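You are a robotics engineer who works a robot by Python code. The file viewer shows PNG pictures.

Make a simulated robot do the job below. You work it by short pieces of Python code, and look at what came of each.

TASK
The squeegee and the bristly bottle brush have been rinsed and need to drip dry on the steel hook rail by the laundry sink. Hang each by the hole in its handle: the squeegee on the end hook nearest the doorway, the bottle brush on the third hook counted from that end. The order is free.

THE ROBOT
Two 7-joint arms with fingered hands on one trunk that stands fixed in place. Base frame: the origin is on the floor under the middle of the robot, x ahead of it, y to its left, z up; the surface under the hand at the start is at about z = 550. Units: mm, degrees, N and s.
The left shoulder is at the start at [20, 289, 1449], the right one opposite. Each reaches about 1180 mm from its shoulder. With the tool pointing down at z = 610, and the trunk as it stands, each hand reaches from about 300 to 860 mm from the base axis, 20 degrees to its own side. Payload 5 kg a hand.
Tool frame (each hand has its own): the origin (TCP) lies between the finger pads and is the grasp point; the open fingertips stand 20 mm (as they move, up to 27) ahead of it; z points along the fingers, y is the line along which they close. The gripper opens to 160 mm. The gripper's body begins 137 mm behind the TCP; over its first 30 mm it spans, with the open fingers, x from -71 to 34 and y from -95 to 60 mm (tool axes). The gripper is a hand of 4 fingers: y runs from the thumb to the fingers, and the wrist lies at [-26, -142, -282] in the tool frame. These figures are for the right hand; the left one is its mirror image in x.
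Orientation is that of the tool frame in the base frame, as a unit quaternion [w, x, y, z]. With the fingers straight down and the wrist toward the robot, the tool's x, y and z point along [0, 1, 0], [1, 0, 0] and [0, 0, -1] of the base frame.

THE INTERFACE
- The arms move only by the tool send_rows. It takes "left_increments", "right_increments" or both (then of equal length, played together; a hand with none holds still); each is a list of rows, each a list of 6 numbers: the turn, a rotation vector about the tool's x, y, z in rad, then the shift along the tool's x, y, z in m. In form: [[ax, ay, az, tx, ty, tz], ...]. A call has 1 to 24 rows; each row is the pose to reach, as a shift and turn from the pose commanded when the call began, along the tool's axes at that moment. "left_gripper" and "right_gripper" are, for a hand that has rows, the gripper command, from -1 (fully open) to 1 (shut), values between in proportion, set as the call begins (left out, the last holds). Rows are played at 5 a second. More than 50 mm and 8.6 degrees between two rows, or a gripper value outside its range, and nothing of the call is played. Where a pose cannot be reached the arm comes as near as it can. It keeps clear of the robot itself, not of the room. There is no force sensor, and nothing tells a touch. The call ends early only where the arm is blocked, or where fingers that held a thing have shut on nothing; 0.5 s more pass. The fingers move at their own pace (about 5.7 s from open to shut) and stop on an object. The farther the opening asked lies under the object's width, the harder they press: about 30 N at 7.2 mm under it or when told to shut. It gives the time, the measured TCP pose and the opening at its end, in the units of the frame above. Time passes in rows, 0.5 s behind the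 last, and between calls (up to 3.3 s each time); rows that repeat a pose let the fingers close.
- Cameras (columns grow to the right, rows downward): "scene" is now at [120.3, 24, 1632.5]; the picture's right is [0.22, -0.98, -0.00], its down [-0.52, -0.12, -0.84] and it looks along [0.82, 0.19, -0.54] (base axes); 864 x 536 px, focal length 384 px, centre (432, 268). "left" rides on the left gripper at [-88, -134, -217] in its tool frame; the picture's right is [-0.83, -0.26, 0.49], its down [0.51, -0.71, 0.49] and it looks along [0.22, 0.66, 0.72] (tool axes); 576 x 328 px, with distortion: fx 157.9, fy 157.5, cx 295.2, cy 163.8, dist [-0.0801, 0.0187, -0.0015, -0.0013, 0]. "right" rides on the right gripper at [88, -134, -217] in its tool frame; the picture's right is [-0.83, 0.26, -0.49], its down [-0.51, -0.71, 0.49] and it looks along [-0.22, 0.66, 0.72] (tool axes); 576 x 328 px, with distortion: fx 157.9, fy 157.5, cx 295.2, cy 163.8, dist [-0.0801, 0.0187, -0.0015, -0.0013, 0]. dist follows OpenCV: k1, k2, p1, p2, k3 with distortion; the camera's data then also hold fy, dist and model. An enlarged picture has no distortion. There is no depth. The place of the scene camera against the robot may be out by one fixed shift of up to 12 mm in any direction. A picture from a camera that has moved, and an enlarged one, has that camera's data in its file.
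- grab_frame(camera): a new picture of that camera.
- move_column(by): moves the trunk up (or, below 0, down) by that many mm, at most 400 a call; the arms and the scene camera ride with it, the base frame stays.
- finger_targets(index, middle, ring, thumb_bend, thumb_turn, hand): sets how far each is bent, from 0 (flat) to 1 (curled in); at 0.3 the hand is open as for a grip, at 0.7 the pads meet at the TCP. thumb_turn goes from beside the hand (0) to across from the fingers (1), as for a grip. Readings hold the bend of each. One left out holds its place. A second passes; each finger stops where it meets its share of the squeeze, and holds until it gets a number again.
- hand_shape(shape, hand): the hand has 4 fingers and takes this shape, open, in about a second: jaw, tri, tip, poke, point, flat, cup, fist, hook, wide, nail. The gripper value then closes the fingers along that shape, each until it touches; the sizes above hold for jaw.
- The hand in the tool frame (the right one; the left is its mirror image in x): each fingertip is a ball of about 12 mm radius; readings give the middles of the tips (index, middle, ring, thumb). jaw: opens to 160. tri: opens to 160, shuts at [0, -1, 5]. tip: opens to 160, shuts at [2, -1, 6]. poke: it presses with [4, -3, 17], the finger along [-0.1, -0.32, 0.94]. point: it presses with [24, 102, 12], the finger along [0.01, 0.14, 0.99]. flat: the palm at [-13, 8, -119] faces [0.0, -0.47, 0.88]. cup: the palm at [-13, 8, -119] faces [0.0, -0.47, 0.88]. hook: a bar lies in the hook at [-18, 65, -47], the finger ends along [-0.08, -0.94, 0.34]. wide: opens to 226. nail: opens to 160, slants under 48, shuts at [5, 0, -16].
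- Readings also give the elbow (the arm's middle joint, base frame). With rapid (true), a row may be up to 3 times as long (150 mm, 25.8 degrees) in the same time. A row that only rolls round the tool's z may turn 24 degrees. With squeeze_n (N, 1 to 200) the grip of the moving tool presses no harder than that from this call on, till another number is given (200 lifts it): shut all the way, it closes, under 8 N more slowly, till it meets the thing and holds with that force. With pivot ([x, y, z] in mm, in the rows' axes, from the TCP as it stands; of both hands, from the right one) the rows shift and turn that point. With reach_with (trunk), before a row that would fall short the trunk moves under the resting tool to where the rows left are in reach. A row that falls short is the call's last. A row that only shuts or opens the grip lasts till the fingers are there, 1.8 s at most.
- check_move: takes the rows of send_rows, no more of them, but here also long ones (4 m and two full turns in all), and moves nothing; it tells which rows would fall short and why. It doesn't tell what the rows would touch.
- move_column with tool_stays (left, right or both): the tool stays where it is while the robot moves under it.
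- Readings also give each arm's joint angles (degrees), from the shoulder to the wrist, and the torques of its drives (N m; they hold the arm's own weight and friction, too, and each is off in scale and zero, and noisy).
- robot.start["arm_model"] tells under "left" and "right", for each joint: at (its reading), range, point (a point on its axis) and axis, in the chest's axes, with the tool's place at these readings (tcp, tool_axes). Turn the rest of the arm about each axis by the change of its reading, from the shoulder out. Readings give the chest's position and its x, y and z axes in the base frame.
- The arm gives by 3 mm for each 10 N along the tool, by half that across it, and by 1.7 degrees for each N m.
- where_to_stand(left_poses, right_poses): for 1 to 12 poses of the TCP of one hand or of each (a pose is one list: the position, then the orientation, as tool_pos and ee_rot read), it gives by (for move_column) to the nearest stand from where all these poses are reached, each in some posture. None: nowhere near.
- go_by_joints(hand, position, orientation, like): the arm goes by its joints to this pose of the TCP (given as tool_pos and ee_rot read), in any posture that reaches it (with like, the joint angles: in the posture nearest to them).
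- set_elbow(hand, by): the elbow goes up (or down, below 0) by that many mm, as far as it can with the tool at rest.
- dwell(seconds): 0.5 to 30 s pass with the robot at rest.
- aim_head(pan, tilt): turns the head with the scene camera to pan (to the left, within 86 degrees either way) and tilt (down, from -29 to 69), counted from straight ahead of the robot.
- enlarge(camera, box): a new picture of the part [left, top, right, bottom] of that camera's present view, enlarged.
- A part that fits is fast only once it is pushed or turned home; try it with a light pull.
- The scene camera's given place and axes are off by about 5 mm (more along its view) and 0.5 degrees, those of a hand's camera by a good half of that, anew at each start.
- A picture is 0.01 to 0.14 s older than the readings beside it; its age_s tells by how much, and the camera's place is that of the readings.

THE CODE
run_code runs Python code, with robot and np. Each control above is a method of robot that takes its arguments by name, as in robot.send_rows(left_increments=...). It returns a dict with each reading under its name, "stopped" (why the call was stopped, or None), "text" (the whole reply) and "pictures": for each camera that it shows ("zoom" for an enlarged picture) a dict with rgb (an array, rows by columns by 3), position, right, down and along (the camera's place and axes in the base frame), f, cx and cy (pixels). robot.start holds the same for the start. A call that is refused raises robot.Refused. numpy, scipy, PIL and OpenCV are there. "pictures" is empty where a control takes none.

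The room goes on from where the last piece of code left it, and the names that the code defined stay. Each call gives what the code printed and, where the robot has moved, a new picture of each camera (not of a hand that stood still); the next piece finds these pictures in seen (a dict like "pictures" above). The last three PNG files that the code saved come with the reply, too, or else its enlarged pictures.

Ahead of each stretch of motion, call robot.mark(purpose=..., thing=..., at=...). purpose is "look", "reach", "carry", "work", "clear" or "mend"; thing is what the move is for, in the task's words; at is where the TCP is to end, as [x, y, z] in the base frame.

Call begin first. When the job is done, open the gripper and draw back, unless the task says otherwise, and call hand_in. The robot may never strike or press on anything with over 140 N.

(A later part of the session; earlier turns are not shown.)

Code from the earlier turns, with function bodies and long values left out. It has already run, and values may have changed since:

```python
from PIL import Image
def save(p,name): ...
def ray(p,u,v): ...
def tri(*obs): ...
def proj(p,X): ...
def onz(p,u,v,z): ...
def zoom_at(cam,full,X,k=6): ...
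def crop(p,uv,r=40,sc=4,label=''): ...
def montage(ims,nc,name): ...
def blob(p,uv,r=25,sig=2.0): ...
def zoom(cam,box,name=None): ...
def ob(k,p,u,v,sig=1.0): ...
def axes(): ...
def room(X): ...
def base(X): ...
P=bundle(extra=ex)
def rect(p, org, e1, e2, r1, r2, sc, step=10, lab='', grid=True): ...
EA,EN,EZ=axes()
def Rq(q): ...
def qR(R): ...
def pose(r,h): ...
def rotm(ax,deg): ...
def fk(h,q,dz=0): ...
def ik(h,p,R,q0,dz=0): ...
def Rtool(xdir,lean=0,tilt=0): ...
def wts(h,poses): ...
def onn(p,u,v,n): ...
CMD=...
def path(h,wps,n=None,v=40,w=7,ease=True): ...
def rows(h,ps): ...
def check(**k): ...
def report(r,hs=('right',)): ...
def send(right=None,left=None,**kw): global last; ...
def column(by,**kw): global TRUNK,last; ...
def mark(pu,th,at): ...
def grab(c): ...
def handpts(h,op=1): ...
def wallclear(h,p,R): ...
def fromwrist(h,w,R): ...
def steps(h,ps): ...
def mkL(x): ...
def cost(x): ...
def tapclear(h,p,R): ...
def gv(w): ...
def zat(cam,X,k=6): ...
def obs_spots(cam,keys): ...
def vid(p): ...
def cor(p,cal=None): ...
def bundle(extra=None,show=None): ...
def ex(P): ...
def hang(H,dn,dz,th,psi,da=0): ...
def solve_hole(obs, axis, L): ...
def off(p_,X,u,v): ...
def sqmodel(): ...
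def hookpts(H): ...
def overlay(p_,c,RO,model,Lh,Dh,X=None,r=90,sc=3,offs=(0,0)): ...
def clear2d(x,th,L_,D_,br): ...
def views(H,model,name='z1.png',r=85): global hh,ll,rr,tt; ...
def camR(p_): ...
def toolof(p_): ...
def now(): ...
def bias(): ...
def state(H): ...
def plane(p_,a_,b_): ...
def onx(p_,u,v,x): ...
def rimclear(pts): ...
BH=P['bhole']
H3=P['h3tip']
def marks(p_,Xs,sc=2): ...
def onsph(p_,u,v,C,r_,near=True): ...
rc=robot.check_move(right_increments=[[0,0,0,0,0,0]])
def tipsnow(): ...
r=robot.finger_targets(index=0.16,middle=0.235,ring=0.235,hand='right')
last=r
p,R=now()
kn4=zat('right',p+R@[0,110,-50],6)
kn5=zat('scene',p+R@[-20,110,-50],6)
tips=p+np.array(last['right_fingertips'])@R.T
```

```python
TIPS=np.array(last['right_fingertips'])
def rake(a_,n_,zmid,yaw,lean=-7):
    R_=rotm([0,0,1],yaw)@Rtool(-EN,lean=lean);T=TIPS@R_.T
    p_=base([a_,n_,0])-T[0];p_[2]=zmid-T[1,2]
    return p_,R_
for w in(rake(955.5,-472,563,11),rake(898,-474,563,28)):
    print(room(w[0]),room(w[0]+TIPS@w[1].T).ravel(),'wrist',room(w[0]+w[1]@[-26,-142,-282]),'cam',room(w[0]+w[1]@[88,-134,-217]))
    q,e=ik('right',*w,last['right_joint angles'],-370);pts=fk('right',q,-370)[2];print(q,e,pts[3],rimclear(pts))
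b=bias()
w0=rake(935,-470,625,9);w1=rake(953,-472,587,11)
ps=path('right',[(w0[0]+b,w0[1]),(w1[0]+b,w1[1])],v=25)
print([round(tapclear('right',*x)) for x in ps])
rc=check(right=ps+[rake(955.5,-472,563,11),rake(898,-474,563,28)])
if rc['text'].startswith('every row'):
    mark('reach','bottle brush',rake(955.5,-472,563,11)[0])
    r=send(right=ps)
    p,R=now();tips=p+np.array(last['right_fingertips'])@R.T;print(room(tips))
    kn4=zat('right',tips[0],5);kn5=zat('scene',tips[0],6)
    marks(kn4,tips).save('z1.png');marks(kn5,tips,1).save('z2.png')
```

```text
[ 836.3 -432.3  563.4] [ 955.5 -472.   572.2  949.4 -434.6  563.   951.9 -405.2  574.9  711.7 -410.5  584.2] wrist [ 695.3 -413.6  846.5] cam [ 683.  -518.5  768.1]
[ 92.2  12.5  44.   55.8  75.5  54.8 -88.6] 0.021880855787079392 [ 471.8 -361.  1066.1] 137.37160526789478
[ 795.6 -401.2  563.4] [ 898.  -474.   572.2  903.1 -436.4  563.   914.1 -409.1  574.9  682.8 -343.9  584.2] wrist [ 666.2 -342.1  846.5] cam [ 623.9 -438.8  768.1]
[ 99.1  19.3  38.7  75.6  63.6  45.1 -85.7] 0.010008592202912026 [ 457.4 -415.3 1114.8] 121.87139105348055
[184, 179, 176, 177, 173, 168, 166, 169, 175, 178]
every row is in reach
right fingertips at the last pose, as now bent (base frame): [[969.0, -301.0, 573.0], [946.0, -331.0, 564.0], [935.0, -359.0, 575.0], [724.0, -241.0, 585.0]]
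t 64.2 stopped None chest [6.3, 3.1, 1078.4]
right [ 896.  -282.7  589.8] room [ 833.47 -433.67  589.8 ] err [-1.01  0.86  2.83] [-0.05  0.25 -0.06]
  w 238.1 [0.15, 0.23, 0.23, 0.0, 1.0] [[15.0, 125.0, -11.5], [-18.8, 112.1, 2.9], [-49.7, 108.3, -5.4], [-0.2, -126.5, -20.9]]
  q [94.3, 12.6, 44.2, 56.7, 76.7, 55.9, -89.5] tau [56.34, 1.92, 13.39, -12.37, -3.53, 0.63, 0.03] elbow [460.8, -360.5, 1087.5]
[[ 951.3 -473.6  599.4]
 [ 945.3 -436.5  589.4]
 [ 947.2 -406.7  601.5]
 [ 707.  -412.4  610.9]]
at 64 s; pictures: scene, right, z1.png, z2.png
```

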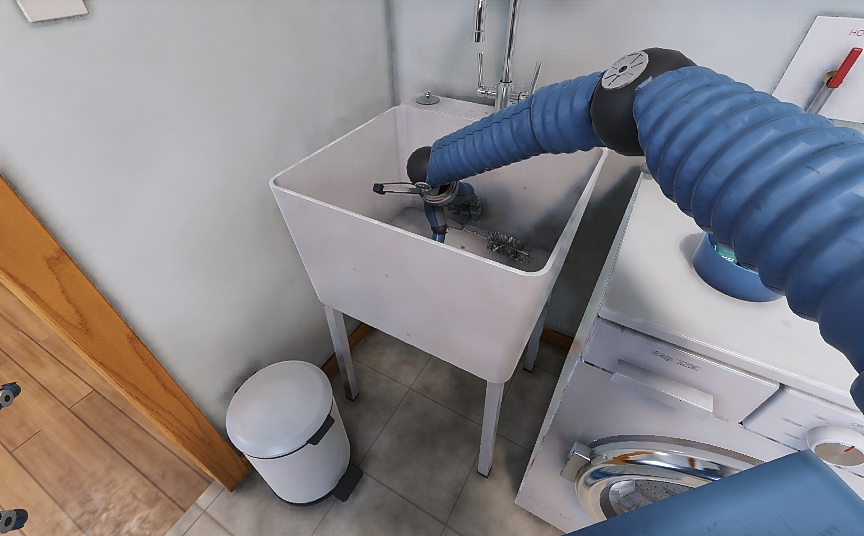

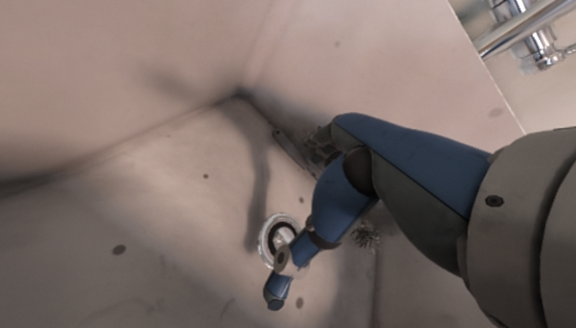

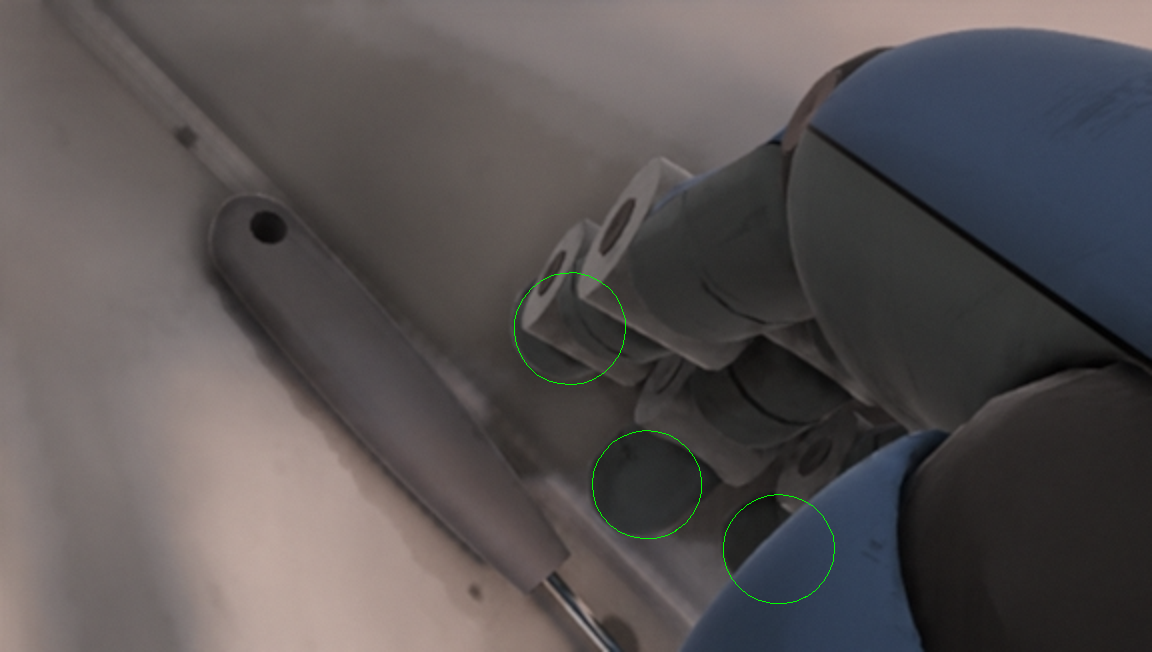

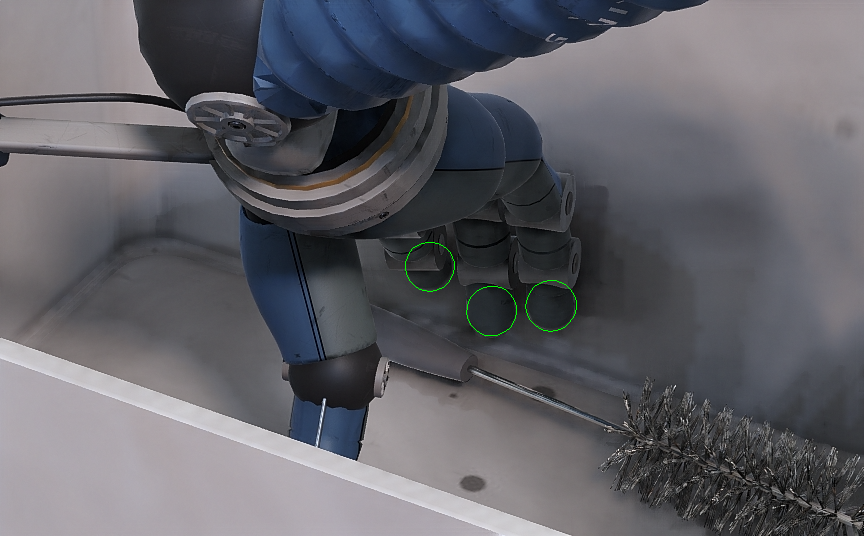

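```python
print(proj(cor(kn4),BH)[0],(134,113.5),proj(cor(kn5),P['spot2'])[0],(472,483))
TIPS=np.array(last['right_fingertips'])
b=bias();print(room(b))
W=[rake(955.5,-472,578,11),rake(955.7,-472,563,11)]
r=send(right=path('right',[(p_+b,R_) for p_,R_ in W],v=9))
def sinkview():
    global kn4,kn5,tips
    p,R=now();tips=p+np.array(last['right_fingertips'])@R.T;print(room(tips))
    kn4=zat('right',tips[0],5);kn5=zat('scene',tips[1]+EN*60,5)
    marks(kn4,tips).save('z1.png');marks(kn5,tips,1).save('z2.png')
sinkview();print(proj(cor(kn4),BH)[0]*2)
```

```text
[136.5 116.3] (134, 113.5) [474.  484.6] (472, 483)
[ 3.2  0.2 -3. ]
t 66.1 stopped None chest [5.6, 3.5, 1078.5]
right [ 898.1 -287.3  561.9] room [ 838.2 -431.9  561.9] err [-0.81  0.69  1.35] [-0.53 -0.53  0.2 ]
  w 236.1 [0.16, 0.23, 0.23, 0.0, 1.0] [[14.7, 123.0, -10.5], [-19.7, 112.6, 4.2], [-49.7, 108.3, -5.4], [-0.2, -126.5, -20.9]]
  q [91.7, 11.8, 43.4, 54.3, 75.1, 54.0, -88.5] tau [54.85, 3.55, 10.81, -14.27, -3.74, 0.59, 0.01] elbow [460.0, -356.3, 1068.6]
[[ 954.7 -472.7  572.8]
 [ 951.6 -435.4  562.3]
 [ 952.7 -406.5  575.5]
 [ 712.3 -411.3  581.7]]
[328.8 163.7]
at 66 s; pictures: scene, right, z1.png, z2.png
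```

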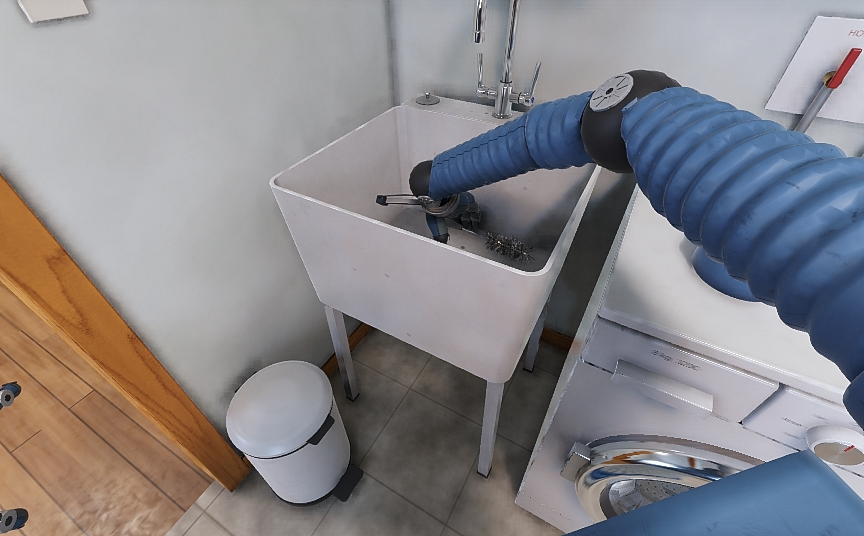

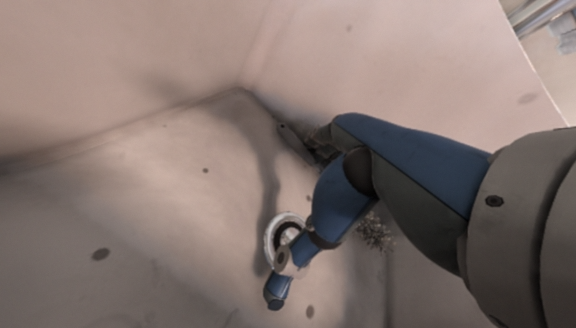

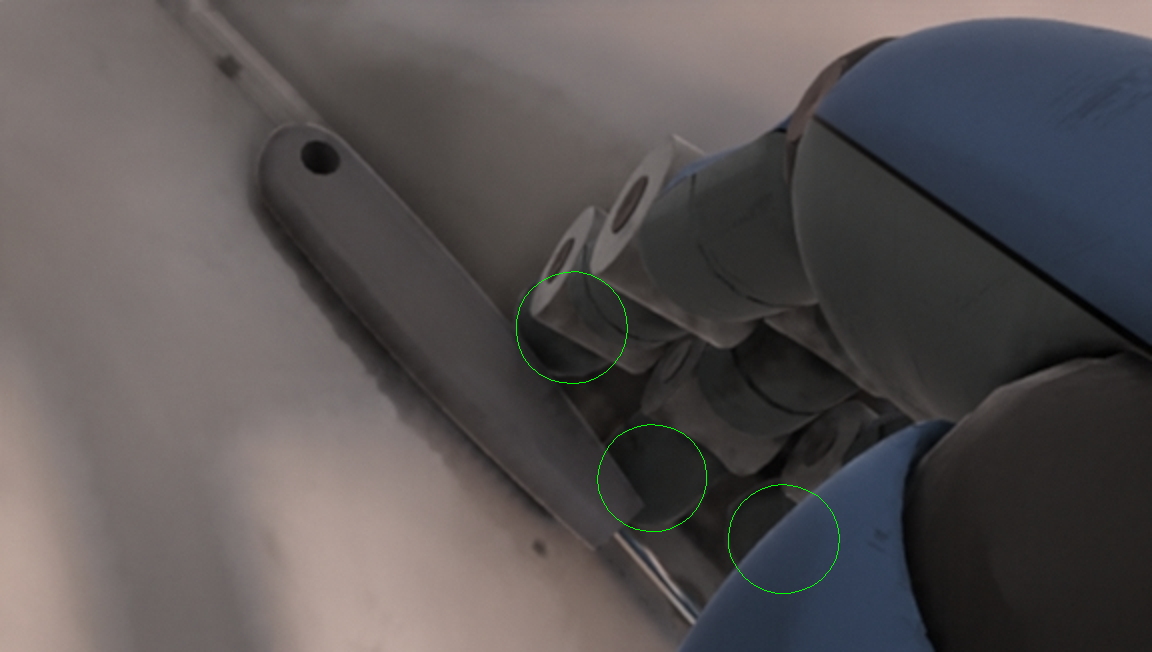

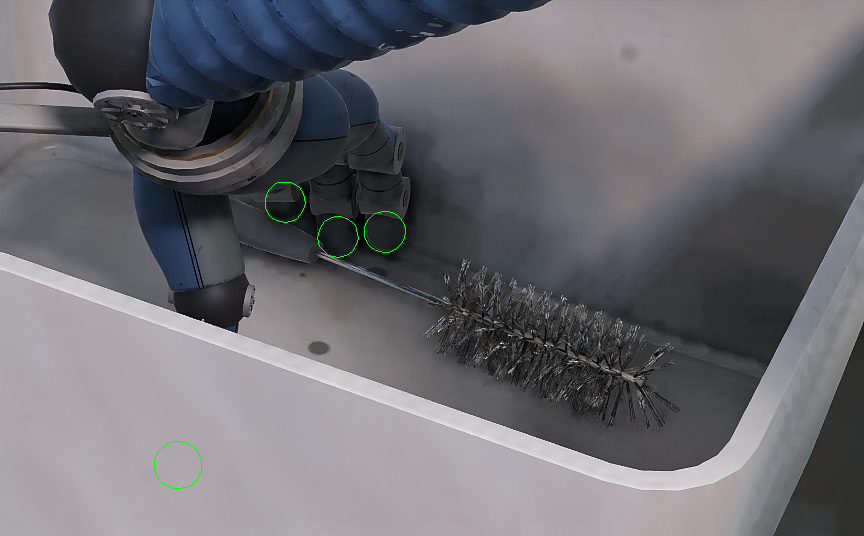

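```python
b=base([1.5,0,-1.8])
W=[rake(948,-472,563,12),rake(924,-473,563,19)]
mark('work','bottle brush',rake(896,-474,563,28)[0])
r=send(right=path('right',[(p_+b,R_) for p_,R_ in W],v=7,w=2))
sinkview()
```

```text
t 68.1 stopped None chest [6.1, 2.9, 1078.4]
right [ 869.1 -281.   563. ] room [ 813.24 -415.85  563.  ] err [-0.3  -1.19  1.21] [0.02 0.05 0.13]
  w 237.0 [0.16, 0.22, 0.23, 0.0, 1.0] [[15.1, 123.0, -12.1], [-17.0, 114.0, 1.2], [-49.7, 108.3, -5.4], [-0.2, -126.5, -20.9]]
  q [95.7, 16.0, 41.4, 66.3, 69.6, 49.9, -86.4] tau [53.38, 0.72, 14.8, -11.25, -2.76, 1.04, 0.03] elbow [458.2, -390.2, 1096.9]
[[ 921.7 -470.5  571.8]
 [ 924.1 -435.9  562.5]
 [ 929.1 -404.1  573.1]
 [ 690.6 -375.3  582.6]]
at 68 s; pictures: scene, right, z1.png, z2.png
```

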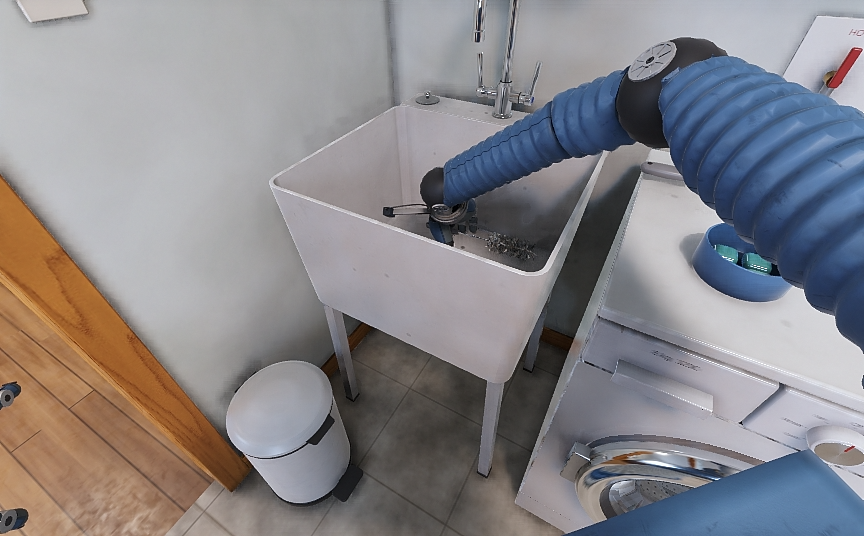

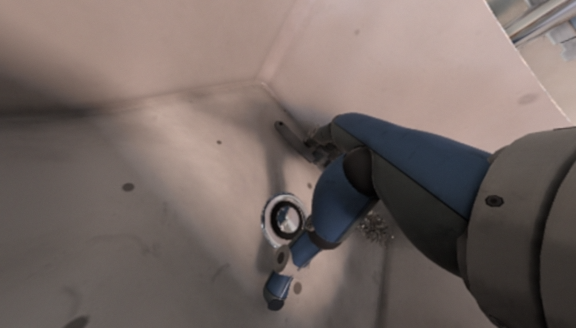

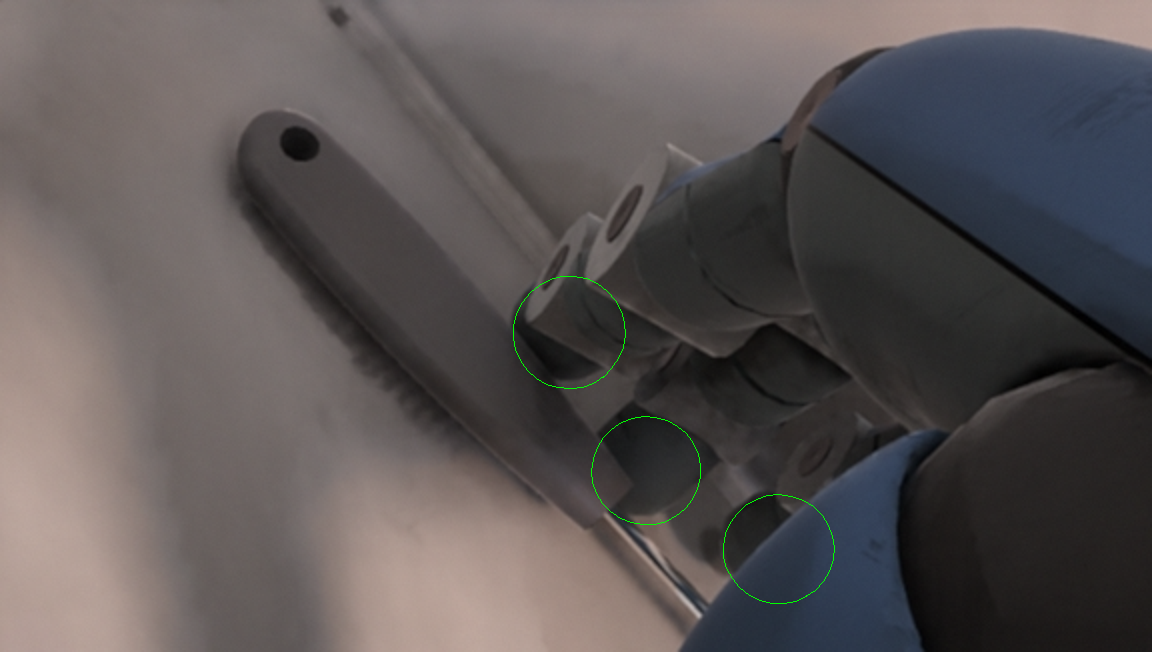

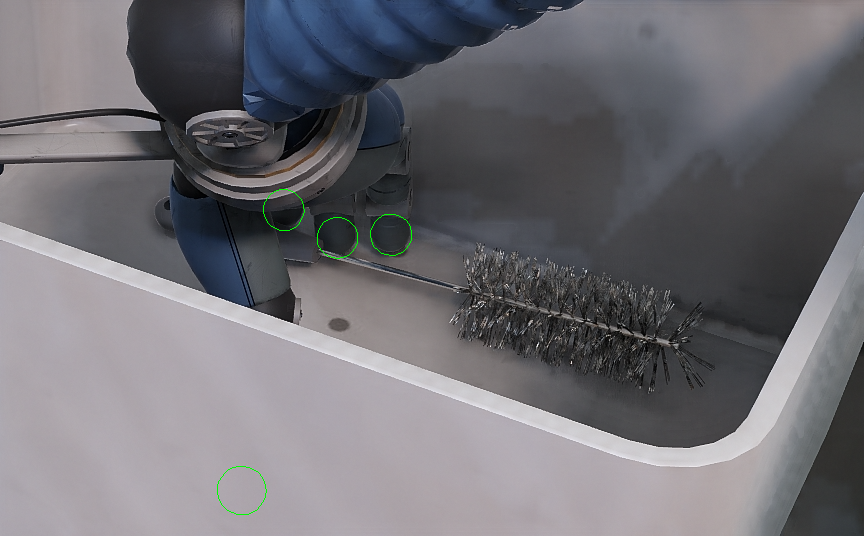

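```python
W=[rake(897,-472,564,25)]
r=send(right=path('right',[(p_+b,R_) for p_,R_ in W],v=7,w=2))
sinkview()
```

```text
t 69.9 stopped None chest [5.8, 2.9, 1078.5]
right [ 844.5 -275.9  563.1] room [ 792.24 -402.06  563.1 ] err [-1.56 -1.76  0.31] [-0.31 -0.35  0.11]
  w 237.0 [0.16, 0.23, 0.23, 0.0, 1.0] [[14.5, 124.5, -10.9], [-19.3, 112.2, 3.9], [-49.7, 108.3, -5.4], [-0.2, -126.5, -20.9]]
  q [98.2, 18.3, 39.7, 74.2, 63.8, 47.5, -83.7] tau [51.42, 0.8, 14.54, -10.38, -2.75, 1.14, 0.01] elbow [451.2, -407.9, 1113.3]
[[ 896.1 -469.7  573.6]
 [ 900.1 -432.5  563. ]
 [ 908.8 -404.5  576. ]
 [ 674.4 -351.1  583.1]]
at 70 s; pictures: scene, right, z1.png, z2.png
```

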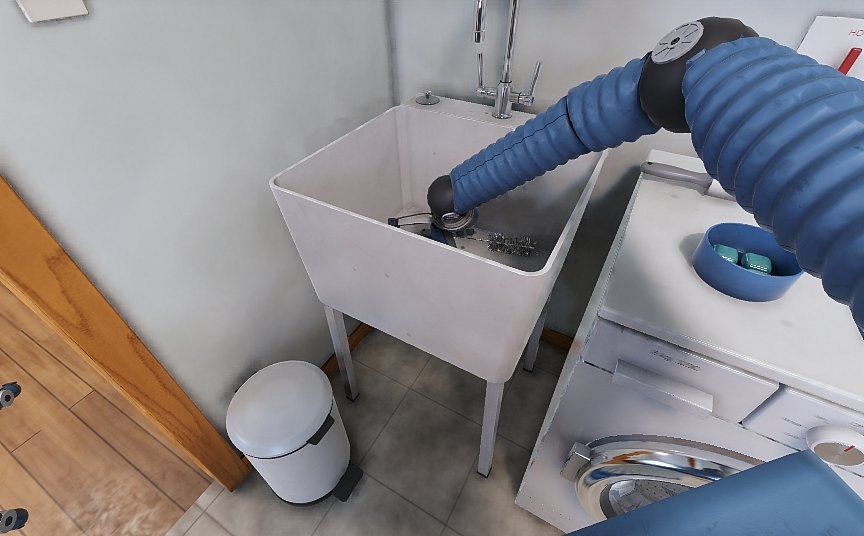

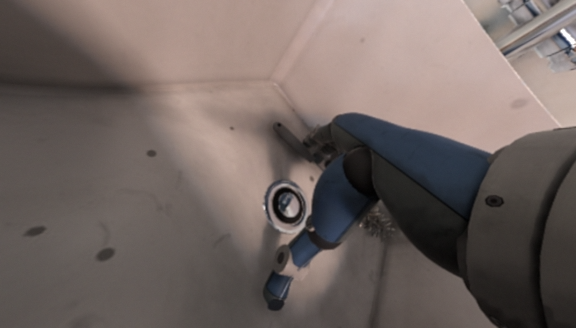

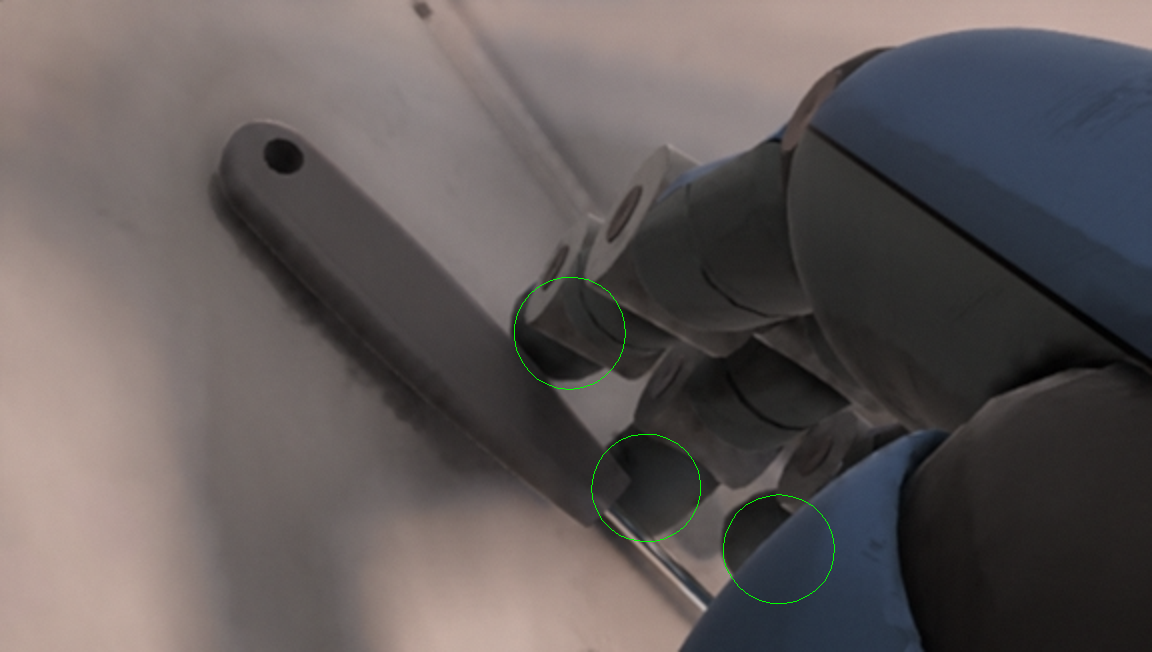

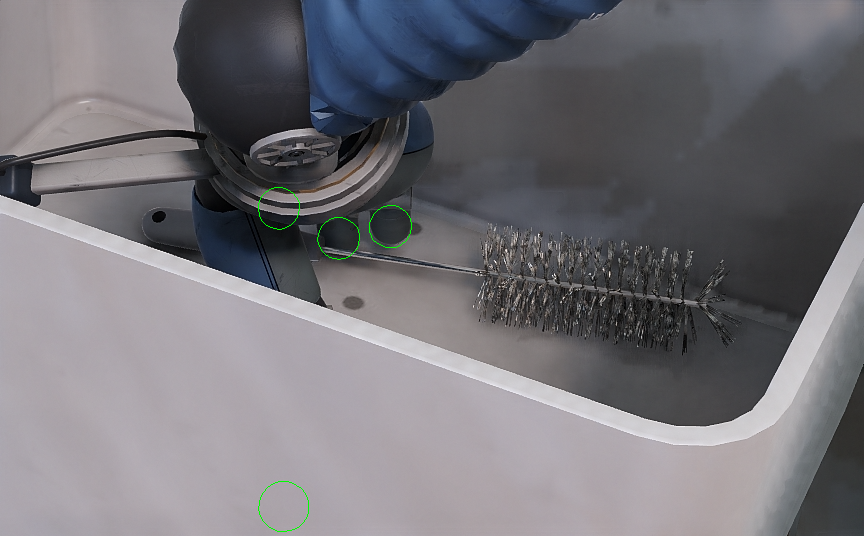

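```python
BH2=onz(cor(kn4),142,78,566.5);print(room(BH2),room(onz(cor(kn5),159,216,566.5)))
BN2=onz(cor(kn4),304,255,566.5);print(room(BN2),room(onz(cor(kn5),324,249,566.5)))
BT2=onz(cor(kn5),700,304,587);print(room(BT2))
hb=BT2-BH2;hb[2]=0;hb/=np.linalg.norm(hb);print(room(hb))
Rb=Rtool(-hb,lean=0);pb=BH2+hb*42;pb[2]=568.5;print(room(pb))
p,R=CMD['right']
mark('reach','bottle brush',pb)
r=send(right=path('right',[(p+base([8,-3,5]),R),(p+base([14,-15,32]),rotm([0,0,1],-2)@R@rotm([0,1,0],1.5))],v=14))
pm=pb+EZ*45;pm=pm-EA*(room(pm)[0]-818)
ps=path('right',[(pm,Rb)],n=20)
rc=check(right=ps+[(pb,Rb)])
r=send(right=ps,right_gripper=float(1-2*50/226))
p,R=now();tips=p+np.array(last['right_fingertips'])@R.T;print(room(tips))
kn4=zat('right',pb+EZ*30,3.5);kn5=zat('scene',pb+EZ*60,5)
marks(kn4,tips).save('z1.png');marks(kn5,tips,1).save('z2.png')
```

```text
[ 861.6 -531.7  566.5] [ 864.  -531.6  566.5]
[ 879.7 -434.3  566.5] [ 882.9 -433.5  566.5]
[ 914.2 -225.5  587. ]
[0.2 1.  0. ]
[ 868.7 -490.3  568.5]
t 71.4 stopped None chest [6.2, 2.9, 1078.4]
right [ 867.3 -273.8  594.5] room [ 806.88 -419.67  594.5 ] err [ 0.74 -0.37 -0.29] [-0.25  0.14  0.11]
  w 236.9 [0.16, 0.23, 0.23, 0.0, 1.0] [[14.5, 124.5, -10.9], [-18.4, 111.7, 4.5], [-49.7, 108.3, -5.4], [-0.2, -126.5, -20.9]]
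  q [99.6, 18.2, 41.2, 71.4, 68.9, 47.9, -87.6] tau [54.39, 1.28, 15.79, -11.42, -3.17, 0.83, 0.04] elbow [449.4, -408.2, 1129.2]
every row is in reach
right fingertips at the last pose, as now bent (base frame): [[1070.0, -328.0, 580.0], [1040.0, -349.0, 565.0], [1020.0, -372.0, 574.0], [856.0, -195.0, 591.0]]
t 76.1 stopped None chest [5.9, 2.4, 1079.0]
right [ 924.9 -233.3  615.5] room [ 818.97 -489.04  615.5 ] err [-0.2  -1.57  2.  ] [ 0.05  0.15 -0.07]
  w 49.9 [0.58, 0.58, 0.58, 0.57, 1.0] [[9.9, 36.9, 5.8], [-18.4, 36.2, 5.6], [-48.7, 37.2, -0.1], [-0.6, -38.7, 4.4]]
  q [94.9, 10.7, 46.1, 54.1, 78.6, 53.1, -86.9] tau [56.46, 1.13, 13.7, -12.58, -3.24, 0.23, -0.01] elbow [465.4, -347.1, 1091.8]
[[ 851.2 -505.4  608.5]
 [ 855.3 -477.4  608.7]
 [ 861.5 -447.7  614.5]
 [ 778.5 -482.3  610.2]]
at 76 s; pictures: scene, right, z1.png, z2.png
```

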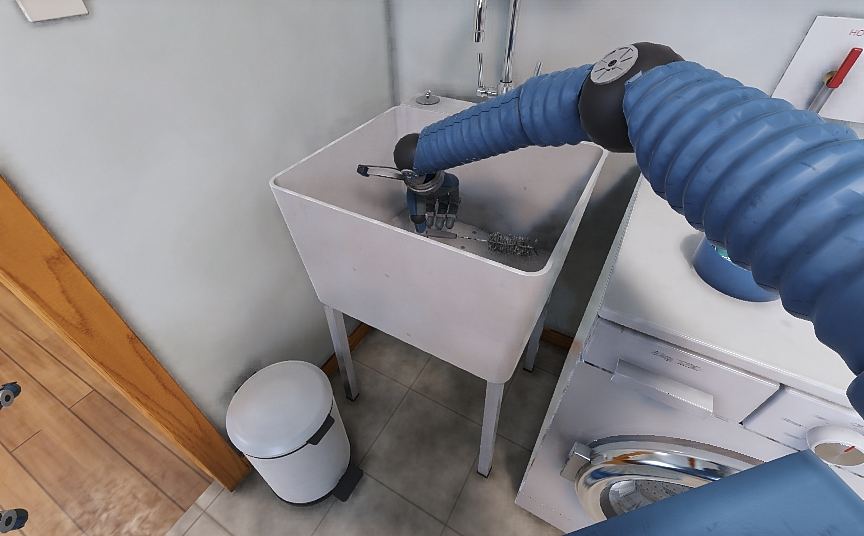

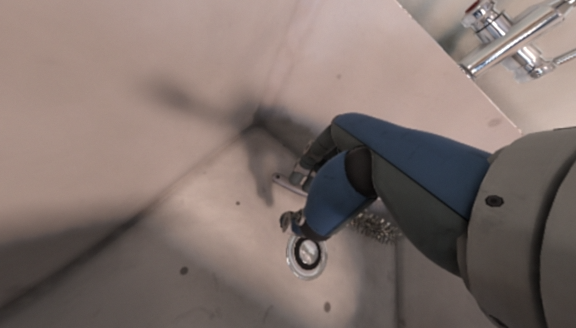

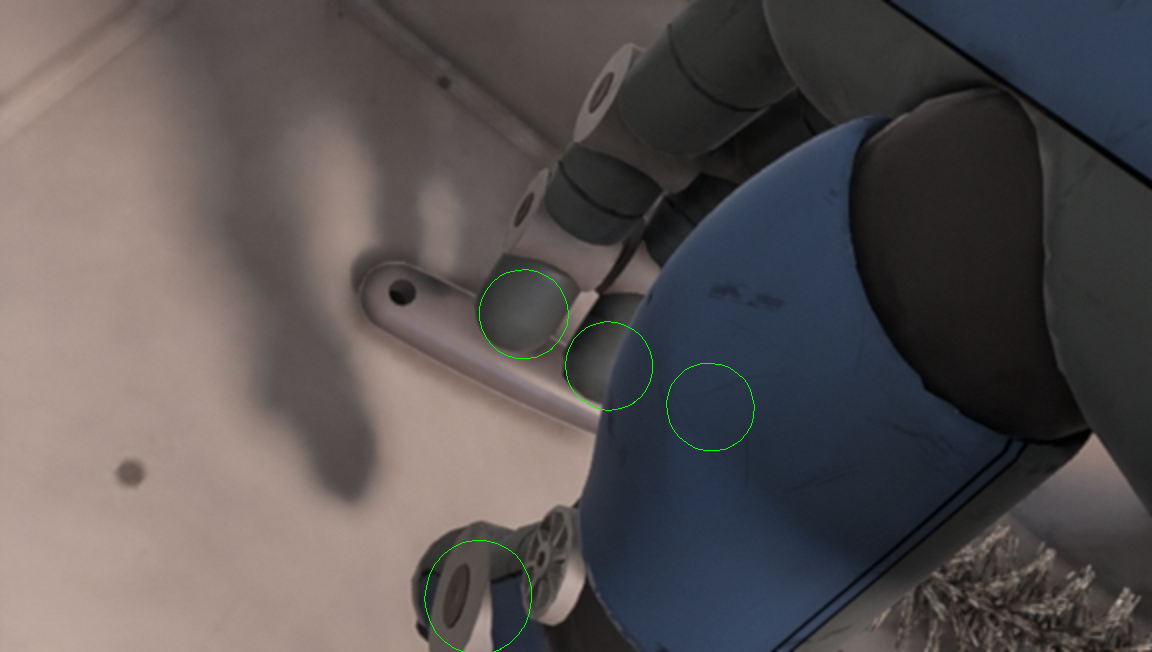

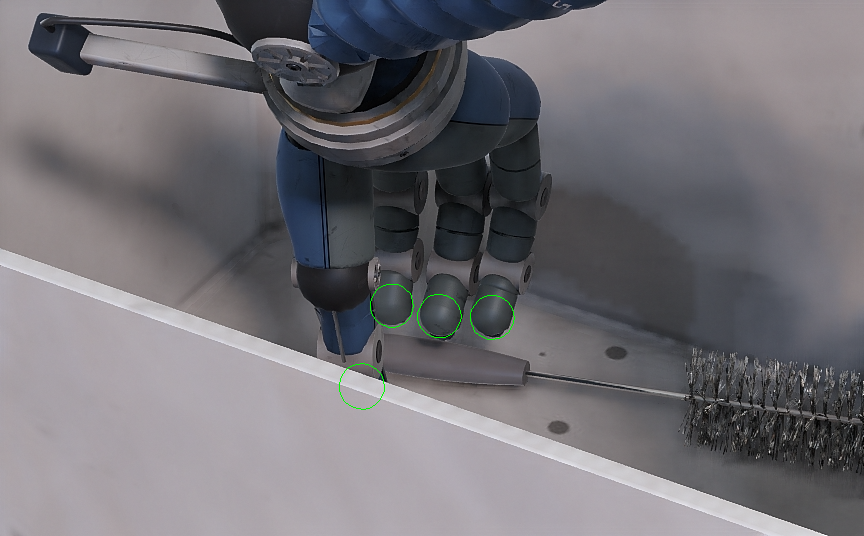

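```python
BH2=onz(cor(kn4),201,146,566.5);print(room(BH2),room(onz(cor(kn4),65,236,549.4)-P['spot4']))
BN2=onz(cor(kn5),528,374,566.5);print(room(BN2),room(onz(cor(kn5),558,428,549.4)-P['spot2']))
b=bias();print(room(b))
b=base([1,0,-1.2])
pb=BH2+hb*42-Rb[:,1]*0.5;pb[2]=568.5;print(room(pb))
ps=path('right',[(pb+b+base([-12,0,34]),Rb),(pb+b+base([-1,0,18]),Rb),(pb+b,Rb)],v=13)
r=send(right=ps,right_gripper=float(1-2*42/226))
p,R=now();tips=p+np.array(last['right_fingertips'])@R.T;print(room(tips))
kn4=zoom('right',[230,155,326,220]);kn5=zat('scene',pb+EZ*30+EN*100,5)
marks(kn4,tips).save('z1.png');marks(kn5,tips,1).save('z2.png')
```

```text
[ 862.4 -532.3  566.5] [-1.1 -1.5 -0. ]
[ 882.2 -434.   566.5] [-0.4 -0.8  0. ]
[ 1.4 -0.9 -0.9]
[ 869.  -490.8  568.5]
t 78.2 stopped None chest [5.8, 2.4, 1079.4]
right [ 962.2 -270.8  570. ] room [ 871.86 -488.89  570.  ] err [-0.05 -2.65  2.7 ] [ 0.1   0.05 -0.07]
  w 42.8 [0.6, 0.6, 0.6, 0.6, 1.0] [[9.0, 32.3, 5.6], [-19.0, 33.2, 6.2], [-47.8, 33.8, -0.2], [-0.2, -34.5, 4.0]]
  q [85.8, 7.6, 48.6, 35.5, 82.6, 49.0, -99.5] tau [53.96, 1.39, 9.15, -11.96, -2.64, -0.77, -0.06] elbow [464.9, -324.6, 1025.3]
[[ 901.7 -503.8  566.2]
 [ 907.3 -476.4  565.6]
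 [ 912.8 -448.1  572. ]
 [ 837.4 -483.5  568. ]]
at 78 s; pictures: scene, right, z1.png, z2.png
```

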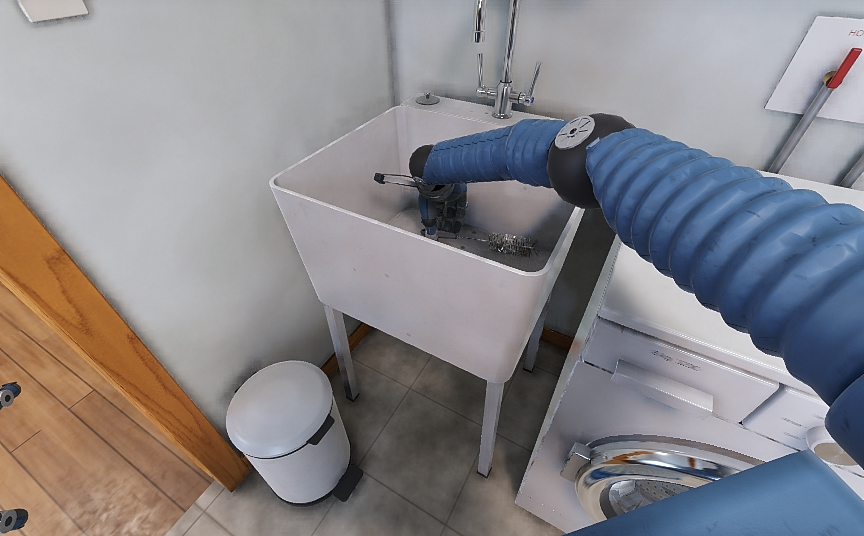

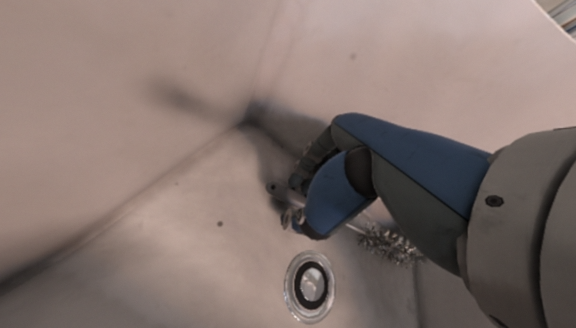

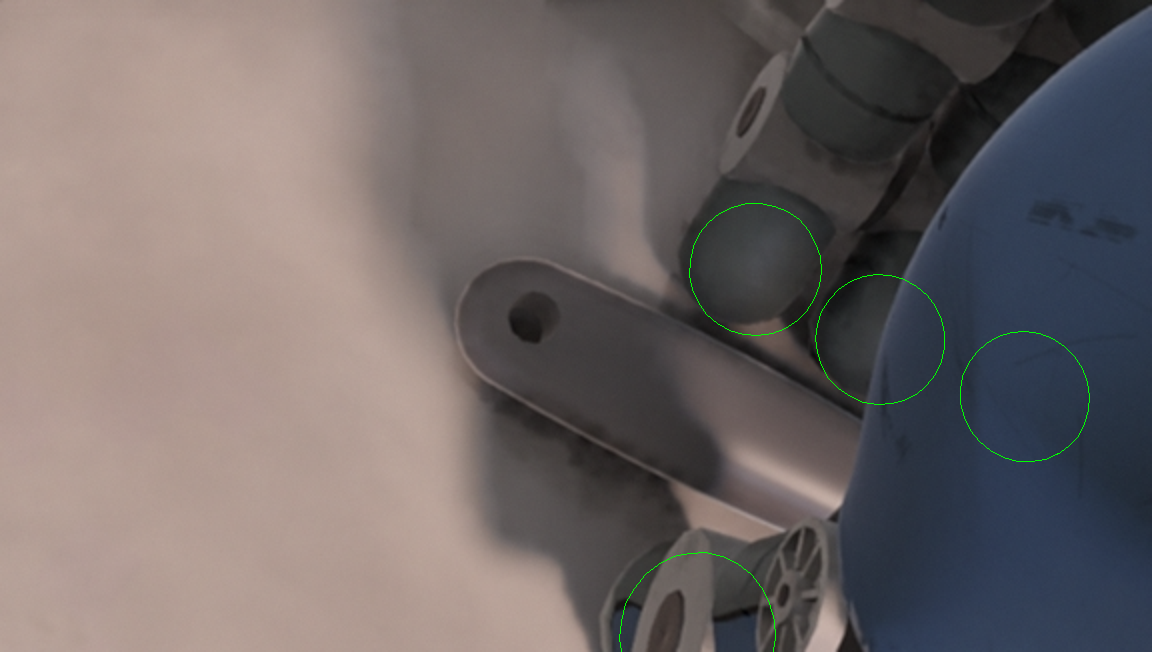

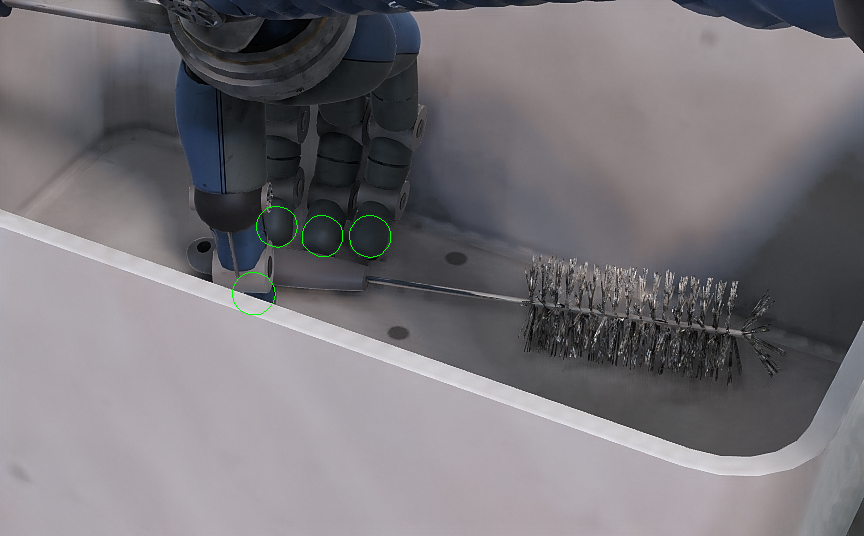

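```python
box_h=[230,155,326,210]
e0=zoom('right',box_h);e0b=zoom('right',[340,215,436,275])
p,R=CMD['right']
r=send(right=[(p+base([-0.5,0,-2.3]),R)]*2)
r=send(right=[CMD['right']]*4,right_gripper=1,squeeze_n=20)
p,R=now();tips=p+np.array(last['right_fingertips'])@R.T;print(room(tips))
e1=zoom('right',box_h);e1b=zoom('right',[340,215,436,275])
montage([Image.fromarray(x['rgb']) for x in(e0,e0b,e1,e1b)],2,'z1.png')
kn5=zat('scene',pb+EZ*30+EN*100,5);save(kn5,'z2.png')
```

```text
t 79.0 stopped None chest [5.3, 2.5, 1079.4]
right [ 962.3 -270.5  570.5] room [ 871.72 -489.18  570.5 ] err [ 0.4 -2.7  5.5] [ 0.26  0.   -0.07]
  w 40.3 [0.6, 0.6, 0.6, 0.6, 1.0] [[10.2, 32.7, 5.9], [-19.0, 33.2, 6.2], [-47.8, 33.8, -0.2], [-0.8, -35.0, 4.8]]
  q [85.8, 7.5, 48.7, 35.3, 82.7, 49.0, -99.6] tau [49.18, 0.09, 9.49, -10.42, -2.15, -0.64, -0.15] elbow [465.5, -325.1, 1024.4]
t 81.2 stopped None chest [5.3, 2.6, 1079.4]
right [ 962.8 -268.7  572. ] room [ 870.8 -490.8  572. ] err [ 0.9 -0.9  7. ] [0.31 0.16 0.03]
  w 16.4 [0.66, 0.67, 0.69, 0.65, 1.0] [[9.8, 19.7, 6.5], [-19.2, 19.4, 6.0], [-47.6, 15.5, -0.4], [0.1, -24.5, 4.5]]
  q [85.7, 7.4, 48.8, 35.0, 82.8, 48.9, -99.9] tau [50.03, 1.71, 7.79, -10.14, -2.36, -0.38, -0.14] elbow [464.7, -319.8, 1021.2]
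[[ 888.2 -504.4  564.2]
 [ 892.9 -475.8  564.6]
 [ 893.9 -447.1  571. ]
 [ 846.3 -487.4  566.4]]
at 81 s; pictures: scene, right, z1.png, z2.png
```

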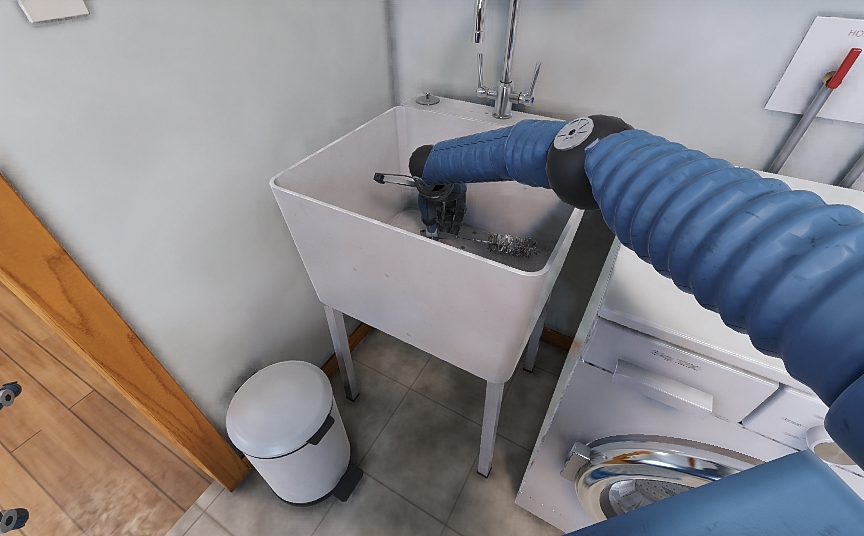

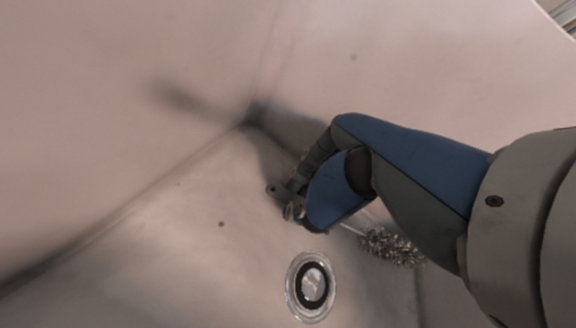

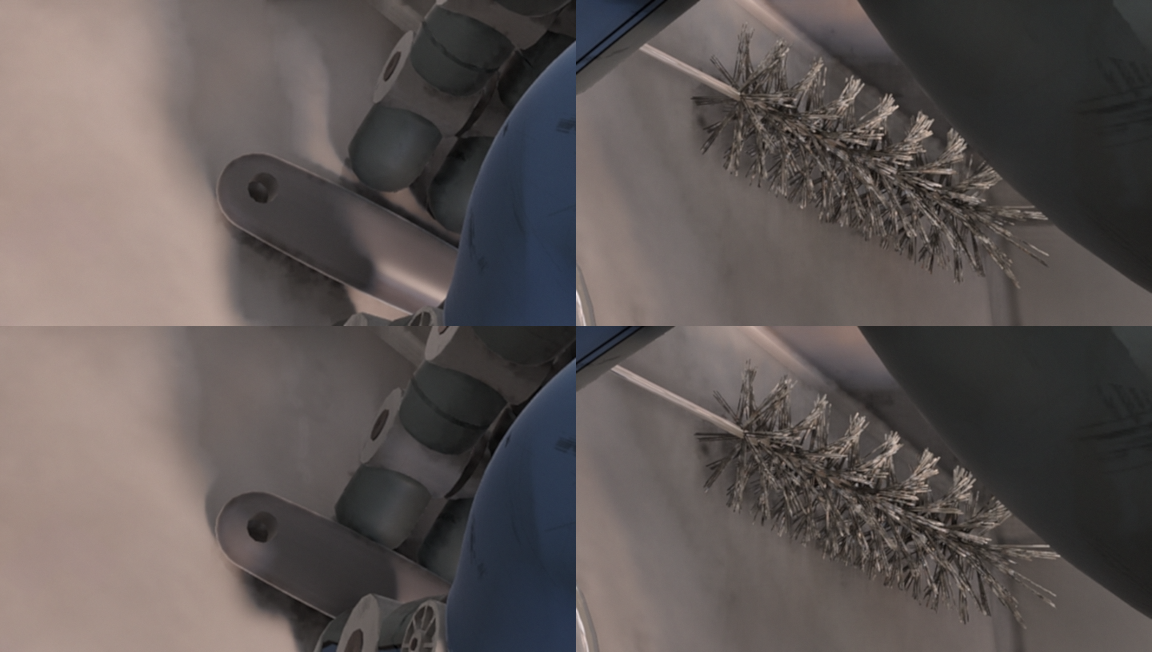

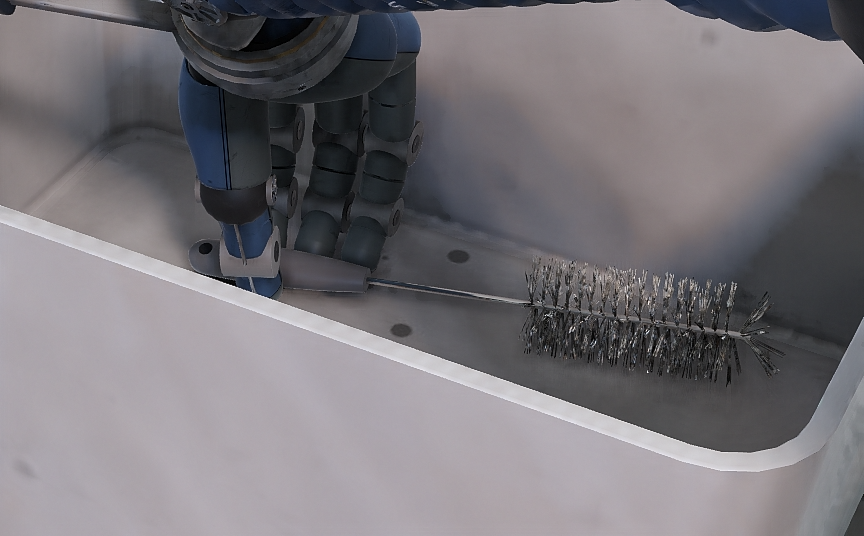

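```python
G_b=(now(),e1,kn5)
mark('carry','bottle brush',H3+base([0,-8,-62]))
p,R=CMD['right']
r=send(right=path('right',[(p+base([-2,0,22]),R),(p+base([-30,3,60]),R)],v=18))
e2=zoom('right',box_h);e2b=zoom('right',[340,215,436,275])
montage([Image.fromarray(x['rgb']) for x in(e1,e1b,e2,e2b)],2,'z1.png')
p,R=now();e2s=zat('scene',p+R@[-110,0,-10],6);save(e2s,'z2.png');E2=(p,R)
```

```text
t 82.9 stopped None chest [6.9, 1.9, 1079.0]
right [ 939.  -249.2  624.9] room [ 840.18 -487.76  624.9 ] err [ 0.44 -0.49 -0.1 ] [ 0.05 -0.1  -0.07]
  w 16.4 [0.66, 0.67, 0.69, 0.65, 1.0] [[11.1, 20.2, 6.5], [-19.2, 19.4, 6.0], [-47.6, 15.5, -0.4], [0.1, -24.5, 4.5]]
  q [94.6, 11.3, 46.7, 51.6, 79.5, 52.6, -90.1] tau [57.78, 1.61, 13.74, -13.5, -3.39, 0.06, -0.05] elbow [463.7, -352.9, 1089.1]
at 83 s; pictures: scene, right, z1.png, z2.png
```

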